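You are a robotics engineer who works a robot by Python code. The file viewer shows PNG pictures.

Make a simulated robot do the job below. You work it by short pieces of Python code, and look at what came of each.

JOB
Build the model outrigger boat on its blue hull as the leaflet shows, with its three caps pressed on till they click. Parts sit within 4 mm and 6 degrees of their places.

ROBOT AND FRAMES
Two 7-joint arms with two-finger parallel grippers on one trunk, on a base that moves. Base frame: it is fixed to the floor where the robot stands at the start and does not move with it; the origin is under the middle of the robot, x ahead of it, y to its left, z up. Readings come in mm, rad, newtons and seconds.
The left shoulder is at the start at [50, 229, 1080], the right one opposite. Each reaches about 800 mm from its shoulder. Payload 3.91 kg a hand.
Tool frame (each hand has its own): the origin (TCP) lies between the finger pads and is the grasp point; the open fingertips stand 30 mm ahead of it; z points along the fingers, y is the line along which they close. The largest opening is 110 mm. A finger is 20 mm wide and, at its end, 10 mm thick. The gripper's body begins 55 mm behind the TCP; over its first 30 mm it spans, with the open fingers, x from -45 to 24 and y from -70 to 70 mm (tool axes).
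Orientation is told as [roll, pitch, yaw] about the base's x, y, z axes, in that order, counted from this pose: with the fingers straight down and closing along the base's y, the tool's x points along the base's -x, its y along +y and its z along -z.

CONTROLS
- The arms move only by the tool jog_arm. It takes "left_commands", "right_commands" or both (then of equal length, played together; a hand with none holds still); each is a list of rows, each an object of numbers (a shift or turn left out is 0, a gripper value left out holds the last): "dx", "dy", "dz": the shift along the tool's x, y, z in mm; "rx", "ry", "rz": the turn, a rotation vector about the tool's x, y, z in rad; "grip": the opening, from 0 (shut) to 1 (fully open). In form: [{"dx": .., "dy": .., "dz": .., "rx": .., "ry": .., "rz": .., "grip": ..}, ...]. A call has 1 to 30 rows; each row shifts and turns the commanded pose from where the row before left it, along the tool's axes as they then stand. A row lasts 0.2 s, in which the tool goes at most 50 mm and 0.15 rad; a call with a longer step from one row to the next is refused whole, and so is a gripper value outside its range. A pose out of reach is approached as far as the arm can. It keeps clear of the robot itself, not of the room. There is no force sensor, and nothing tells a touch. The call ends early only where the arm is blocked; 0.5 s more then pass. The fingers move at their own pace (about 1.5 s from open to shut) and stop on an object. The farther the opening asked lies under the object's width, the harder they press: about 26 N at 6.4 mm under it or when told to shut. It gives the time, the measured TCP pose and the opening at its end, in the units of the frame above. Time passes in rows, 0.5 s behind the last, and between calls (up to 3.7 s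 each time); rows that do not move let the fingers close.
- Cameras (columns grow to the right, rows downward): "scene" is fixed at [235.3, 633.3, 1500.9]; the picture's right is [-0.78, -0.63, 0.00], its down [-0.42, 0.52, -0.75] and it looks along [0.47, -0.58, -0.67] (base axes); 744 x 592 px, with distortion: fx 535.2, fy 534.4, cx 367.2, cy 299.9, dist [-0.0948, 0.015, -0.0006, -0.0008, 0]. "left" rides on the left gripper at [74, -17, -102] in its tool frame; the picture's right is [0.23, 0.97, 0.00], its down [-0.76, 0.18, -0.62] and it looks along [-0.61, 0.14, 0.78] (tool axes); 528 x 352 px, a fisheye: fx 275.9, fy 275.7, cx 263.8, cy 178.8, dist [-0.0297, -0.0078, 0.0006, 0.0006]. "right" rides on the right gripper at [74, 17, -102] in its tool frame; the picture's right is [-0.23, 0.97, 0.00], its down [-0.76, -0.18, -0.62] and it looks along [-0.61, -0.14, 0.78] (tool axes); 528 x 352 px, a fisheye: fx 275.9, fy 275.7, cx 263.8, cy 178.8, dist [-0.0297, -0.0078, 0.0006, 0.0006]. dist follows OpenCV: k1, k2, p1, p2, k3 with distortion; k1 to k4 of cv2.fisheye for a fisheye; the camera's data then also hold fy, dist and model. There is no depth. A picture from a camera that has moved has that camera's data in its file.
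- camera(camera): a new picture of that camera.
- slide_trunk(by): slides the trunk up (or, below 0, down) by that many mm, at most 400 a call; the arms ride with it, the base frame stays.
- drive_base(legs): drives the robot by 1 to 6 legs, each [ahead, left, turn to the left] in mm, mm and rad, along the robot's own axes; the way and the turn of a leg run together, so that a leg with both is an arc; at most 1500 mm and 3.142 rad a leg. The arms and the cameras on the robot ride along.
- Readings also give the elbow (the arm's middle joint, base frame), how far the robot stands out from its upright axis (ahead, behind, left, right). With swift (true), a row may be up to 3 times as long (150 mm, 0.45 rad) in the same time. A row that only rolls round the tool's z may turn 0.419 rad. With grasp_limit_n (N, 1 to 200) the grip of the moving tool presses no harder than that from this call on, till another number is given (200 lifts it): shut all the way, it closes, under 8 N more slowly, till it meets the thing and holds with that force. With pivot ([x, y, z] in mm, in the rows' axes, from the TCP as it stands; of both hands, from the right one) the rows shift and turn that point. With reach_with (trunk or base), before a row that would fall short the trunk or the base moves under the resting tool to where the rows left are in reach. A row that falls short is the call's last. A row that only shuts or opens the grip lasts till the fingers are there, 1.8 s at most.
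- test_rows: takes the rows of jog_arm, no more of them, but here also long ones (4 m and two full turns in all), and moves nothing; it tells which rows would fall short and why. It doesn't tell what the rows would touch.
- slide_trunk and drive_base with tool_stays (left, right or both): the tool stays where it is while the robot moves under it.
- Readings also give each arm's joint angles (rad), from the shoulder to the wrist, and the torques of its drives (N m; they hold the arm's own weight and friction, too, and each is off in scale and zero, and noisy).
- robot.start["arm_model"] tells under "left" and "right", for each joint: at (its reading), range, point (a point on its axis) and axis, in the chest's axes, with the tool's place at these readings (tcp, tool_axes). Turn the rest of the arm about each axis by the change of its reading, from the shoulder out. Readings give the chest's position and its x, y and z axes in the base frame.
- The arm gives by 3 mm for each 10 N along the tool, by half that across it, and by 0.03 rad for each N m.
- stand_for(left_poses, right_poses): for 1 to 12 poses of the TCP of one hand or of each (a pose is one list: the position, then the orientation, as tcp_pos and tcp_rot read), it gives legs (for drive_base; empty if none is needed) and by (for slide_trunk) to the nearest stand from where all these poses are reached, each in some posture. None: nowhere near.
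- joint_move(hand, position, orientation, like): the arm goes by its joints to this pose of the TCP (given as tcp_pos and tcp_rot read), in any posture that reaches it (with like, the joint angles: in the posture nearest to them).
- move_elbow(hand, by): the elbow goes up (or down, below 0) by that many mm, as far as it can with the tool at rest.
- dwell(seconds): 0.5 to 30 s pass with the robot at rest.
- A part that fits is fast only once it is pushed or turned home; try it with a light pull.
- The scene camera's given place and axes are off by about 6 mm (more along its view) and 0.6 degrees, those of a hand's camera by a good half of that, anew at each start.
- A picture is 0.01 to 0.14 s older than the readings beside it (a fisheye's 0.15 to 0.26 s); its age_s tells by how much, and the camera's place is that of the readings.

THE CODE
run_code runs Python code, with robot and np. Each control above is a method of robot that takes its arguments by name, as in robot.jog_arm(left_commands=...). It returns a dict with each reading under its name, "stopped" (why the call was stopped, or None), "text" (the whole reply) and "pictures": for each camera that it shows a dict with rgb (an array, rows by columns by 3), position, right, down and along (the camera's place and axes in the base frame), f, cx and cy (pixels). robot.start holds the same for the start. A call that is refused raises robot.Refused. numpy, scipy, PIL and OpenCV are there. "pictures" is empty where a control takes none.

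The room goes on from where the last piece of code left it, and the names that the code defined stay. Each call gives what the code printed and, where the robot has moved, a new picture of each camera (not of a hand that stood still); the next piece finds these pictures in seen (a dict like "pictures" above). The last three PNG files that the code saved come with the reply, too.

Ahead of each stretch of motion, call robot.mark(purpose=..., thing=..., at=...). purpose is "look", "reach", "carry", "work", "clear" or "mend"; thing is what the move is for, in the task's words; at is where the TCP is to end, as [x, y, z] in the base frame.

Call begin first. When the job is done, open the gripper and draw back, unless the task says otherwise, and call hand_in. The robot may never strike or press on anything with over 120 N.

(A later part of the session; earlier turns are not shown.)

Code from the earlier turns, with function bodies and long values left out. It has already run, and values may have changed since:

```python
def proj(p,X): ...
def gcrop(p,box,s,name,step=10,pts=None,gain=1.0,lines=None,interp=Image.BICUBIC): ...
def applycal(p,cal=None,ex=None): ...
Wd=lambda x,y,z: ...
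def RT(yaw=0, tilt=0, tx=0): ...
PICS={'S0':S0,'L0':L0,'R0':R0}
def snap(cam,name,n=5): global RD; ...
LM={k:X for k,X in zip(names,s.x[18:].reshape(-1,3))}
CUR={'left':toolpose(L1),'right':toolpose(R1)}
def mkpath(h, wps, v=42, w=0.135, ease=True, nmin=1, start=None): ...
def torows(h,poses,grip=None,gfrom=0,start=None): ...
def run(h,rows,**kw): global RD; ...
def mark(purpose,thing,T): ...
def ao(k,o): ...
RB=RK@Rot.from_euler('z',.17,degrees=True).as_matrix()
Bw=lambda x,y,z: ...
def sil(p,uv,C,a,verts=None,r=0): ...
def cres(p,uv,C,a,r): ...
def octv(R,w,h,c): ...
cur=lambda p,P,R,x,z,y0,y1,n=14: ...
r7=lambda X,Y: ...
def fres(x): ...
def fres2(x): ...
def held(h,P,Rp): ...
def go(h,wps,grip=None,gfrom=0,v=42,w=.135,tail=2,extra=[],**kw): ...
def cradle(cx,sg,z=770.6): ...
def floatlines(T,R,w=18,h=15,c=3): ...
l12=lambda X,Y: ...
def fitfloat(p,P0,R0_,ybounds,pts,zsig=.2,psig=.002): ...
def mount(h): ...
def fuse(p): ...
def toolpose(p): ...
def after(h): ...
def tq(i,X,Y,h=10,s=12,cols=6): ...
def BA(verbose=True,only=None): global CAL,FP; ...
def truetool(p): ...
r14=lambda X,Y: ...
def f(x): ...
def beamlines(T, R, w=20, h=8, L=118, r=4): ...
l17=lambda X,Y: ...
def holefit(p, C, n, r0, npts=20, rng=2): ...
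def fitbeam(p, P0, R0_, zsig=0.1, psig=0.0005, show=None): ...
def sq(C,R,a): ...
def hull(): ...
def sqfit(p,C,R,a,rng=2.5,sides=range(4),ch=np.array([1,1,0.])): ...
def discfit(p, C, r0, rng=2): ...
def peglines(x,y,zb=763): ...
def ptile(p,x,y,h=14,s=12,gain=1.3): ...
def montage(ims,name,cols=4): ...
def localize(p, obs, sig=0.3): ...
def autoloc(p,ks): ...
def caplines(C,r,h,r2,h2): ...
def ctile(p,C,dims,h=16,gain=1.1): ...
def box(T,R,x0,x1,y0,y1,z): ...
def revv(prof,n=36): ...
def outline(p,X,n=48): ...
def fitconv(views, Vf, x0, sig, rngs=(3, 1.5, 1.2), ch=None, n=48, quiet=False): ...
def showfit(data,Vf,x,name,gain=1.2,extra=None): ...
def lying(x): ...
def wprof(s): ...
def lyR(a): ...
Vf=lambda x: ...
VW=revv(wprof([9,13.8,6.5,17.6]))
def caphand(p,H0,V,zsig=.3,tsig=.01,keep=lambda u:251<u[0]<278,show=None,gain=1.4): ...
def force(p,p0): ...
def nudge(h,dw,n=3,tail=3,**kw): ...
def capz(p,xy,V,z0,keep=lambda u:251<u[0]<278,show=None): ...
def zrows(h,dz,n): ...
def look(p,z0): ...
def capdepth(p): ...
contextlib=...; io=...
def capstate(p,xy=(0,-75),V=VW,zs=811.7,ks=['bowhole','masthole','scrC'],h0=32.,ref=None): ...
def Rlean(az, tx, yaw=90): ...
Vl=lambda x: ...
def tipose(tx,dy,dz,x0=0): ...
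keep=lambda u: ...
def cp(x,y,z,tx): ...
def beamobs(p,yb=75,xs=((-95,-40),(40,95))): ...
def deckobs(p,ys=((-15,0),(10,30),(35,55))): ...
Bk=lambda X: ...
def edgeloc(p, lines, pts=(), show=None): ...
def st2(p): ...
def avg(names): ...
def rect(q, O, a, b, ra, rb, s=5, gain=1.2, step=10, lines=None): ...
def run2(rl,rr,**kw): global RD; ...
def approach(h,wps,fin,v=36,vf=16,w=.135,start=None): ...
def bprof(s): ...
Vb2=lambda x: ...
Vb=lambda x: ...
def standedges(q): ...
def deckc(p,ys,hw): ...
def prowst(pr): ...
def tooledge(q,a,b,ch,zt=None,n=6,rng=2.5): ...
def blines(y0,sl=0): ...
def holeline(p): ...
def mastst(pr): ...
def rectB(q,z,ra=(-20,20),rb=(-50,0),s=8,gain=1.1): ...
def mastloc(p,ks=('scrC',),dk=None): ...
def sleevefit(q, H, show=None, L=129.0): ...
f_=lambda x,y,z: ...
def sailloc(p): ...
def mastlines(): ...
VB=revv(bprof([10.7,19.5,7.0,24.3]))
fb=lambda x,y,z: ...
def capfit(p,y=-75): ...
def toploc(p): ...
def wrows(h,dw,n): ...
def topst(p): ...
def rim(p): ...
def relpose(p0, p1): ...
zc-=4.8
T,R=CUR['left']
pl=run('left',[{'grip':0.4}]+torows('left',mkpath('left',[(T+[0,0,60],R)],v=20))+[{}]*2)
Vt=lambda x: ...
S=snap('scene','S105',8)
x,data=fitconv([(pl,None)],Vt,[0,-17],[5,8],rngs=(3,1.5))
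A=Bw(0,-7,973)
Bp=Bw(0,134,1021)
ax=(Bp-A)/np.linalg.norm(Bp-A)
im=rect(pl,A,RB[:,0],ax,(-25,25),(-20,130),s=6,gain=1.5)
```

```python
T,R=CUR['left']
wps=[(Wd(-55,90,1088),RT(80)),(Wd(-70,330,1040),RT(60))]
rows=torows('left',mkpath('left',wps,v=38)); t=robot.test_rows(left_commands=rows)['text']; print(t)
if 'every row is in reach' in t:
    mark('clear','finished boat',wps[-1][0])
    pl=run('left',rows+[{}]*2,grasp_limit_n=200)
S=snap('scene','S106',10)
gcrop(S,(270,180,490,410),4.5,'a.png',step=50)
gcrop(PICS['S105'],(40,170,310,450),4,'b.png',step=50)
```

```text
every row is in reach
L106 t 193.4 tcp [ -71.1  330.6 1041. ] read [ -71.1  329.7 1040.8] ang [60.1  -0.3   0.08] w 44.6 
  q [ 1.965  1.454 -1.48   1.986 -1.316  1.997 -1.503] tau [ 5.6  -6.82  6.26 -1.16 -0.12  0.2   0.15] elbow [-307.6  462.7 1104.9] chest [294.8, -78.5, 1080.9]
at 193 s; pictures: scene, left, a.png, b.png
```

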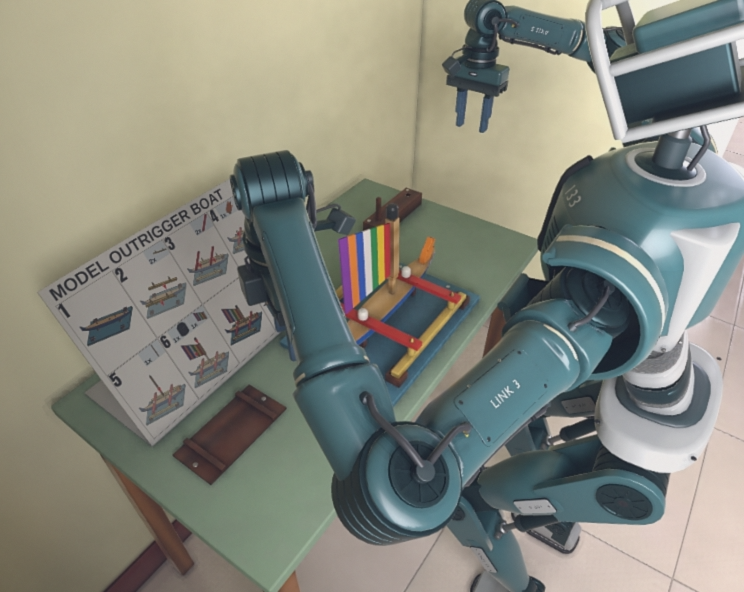

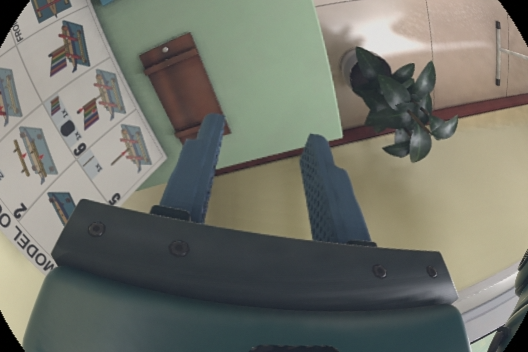

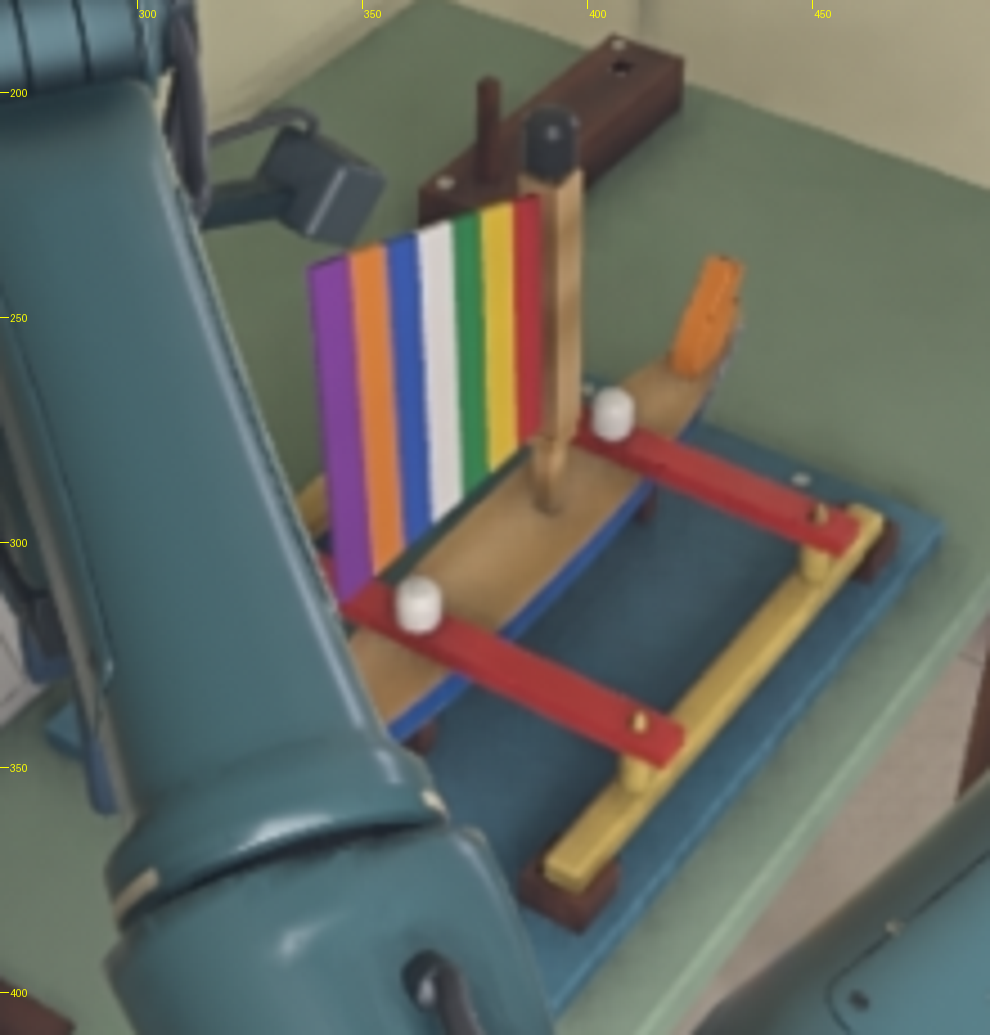

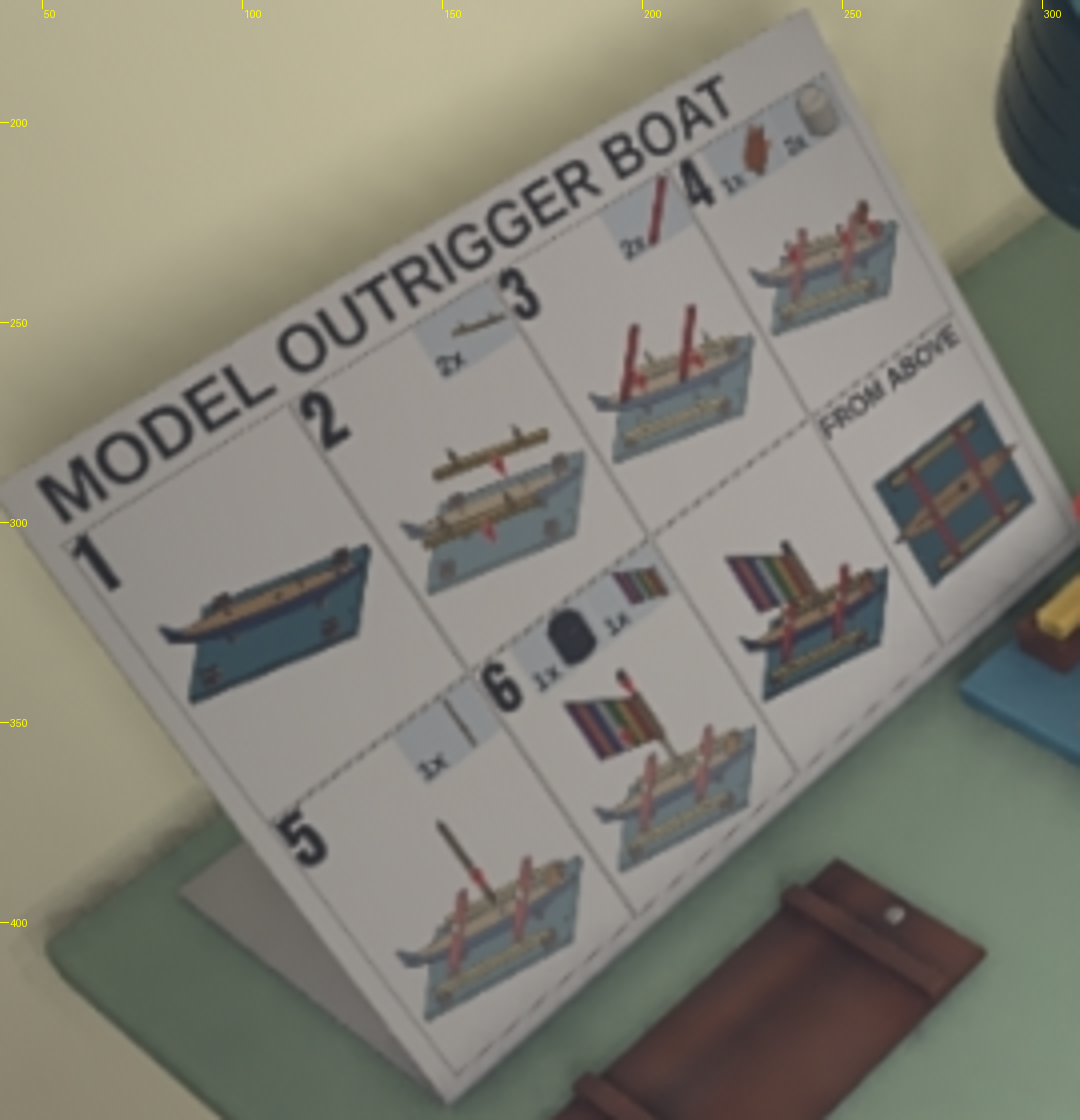

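```python
ims=[gcrop(PICS['L100'],(0,120,110,230),5,None,gain=1.2).rotate(-90),gcrop(PICS['L55'],(0,0,100,100),5.5,None,gain=1.2).rotate(-90),gcrop(PICS['L55'],(0,90,110,200),5,None,gain=1.2).rotate(-90),gcrop(PICS['L60'],(0,85,125,210),4.4,None,gain=1.2).rotate(-90)]
montage(ims,'a.png',cols=2)
# white caps' heights in the last scene picture against their seats
gcrop(S,(345,255,425,330),10,'b.png',lines=[outline(S,Bw(-.1,y,811)+VW) for y in(-75,75)])
```

```text
at 193 s; pictures: a.png, b.png
```

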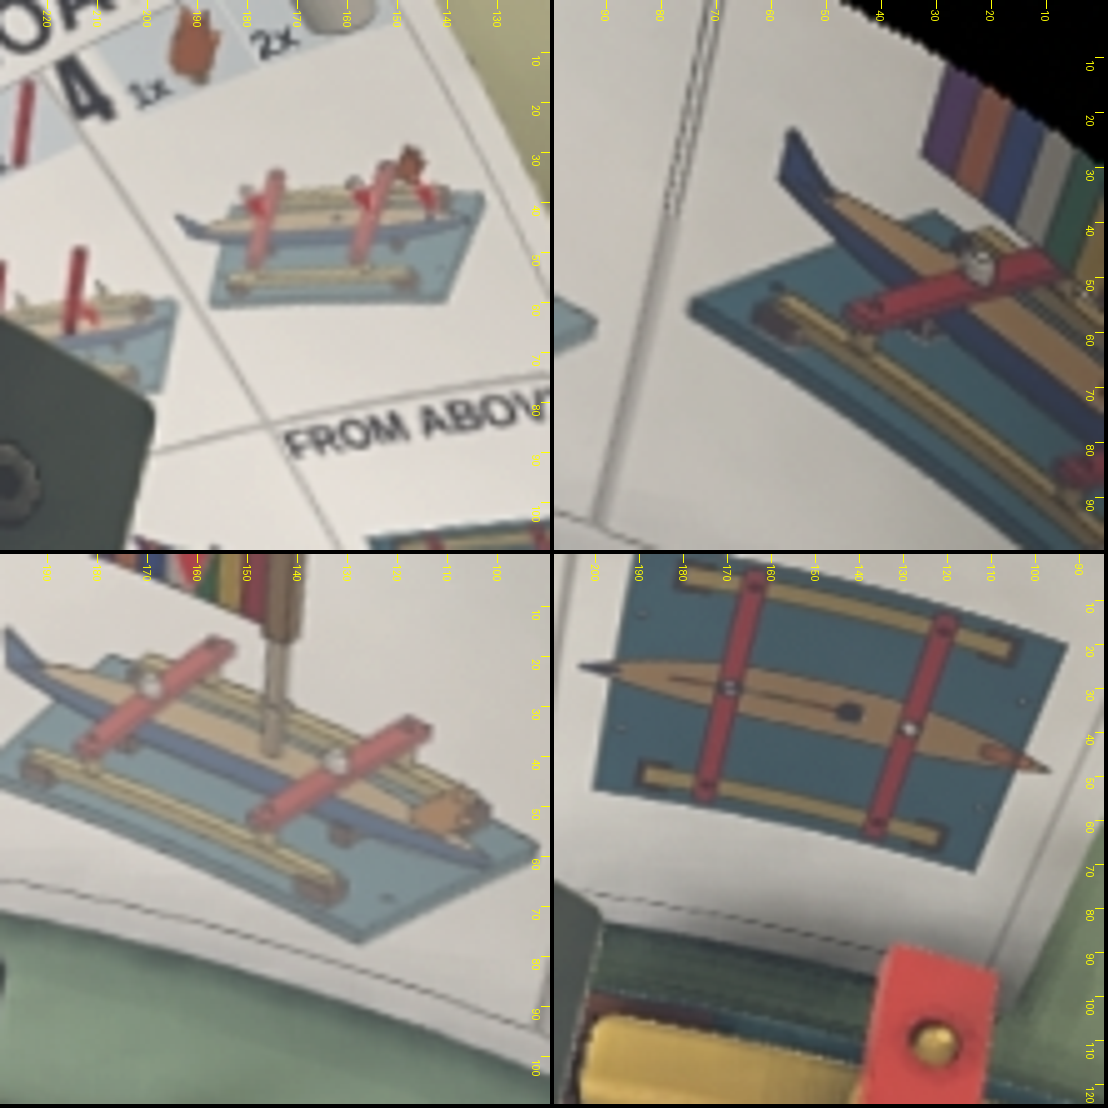

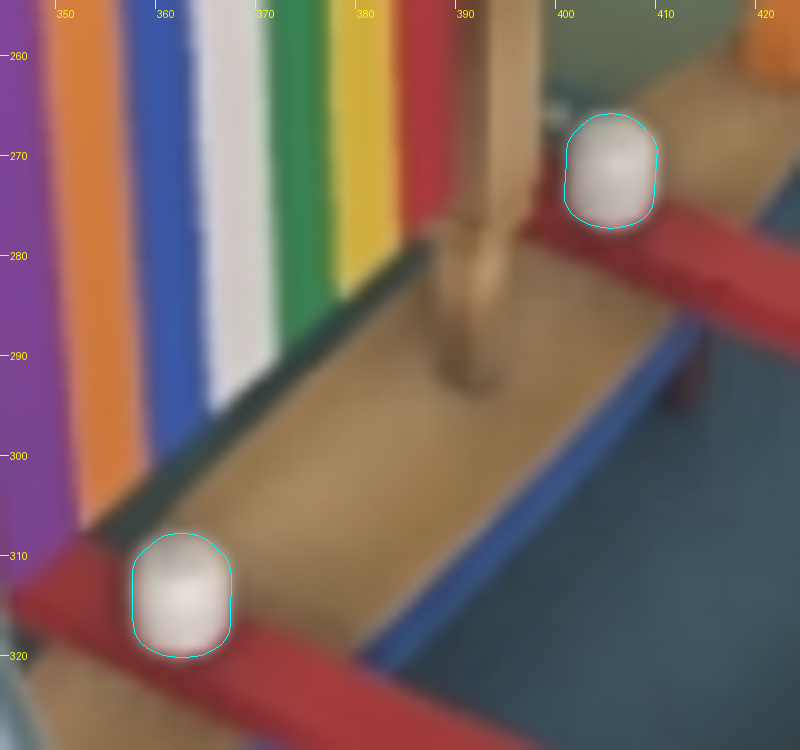

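Request:
hand_in()

```text
Handed in.
```

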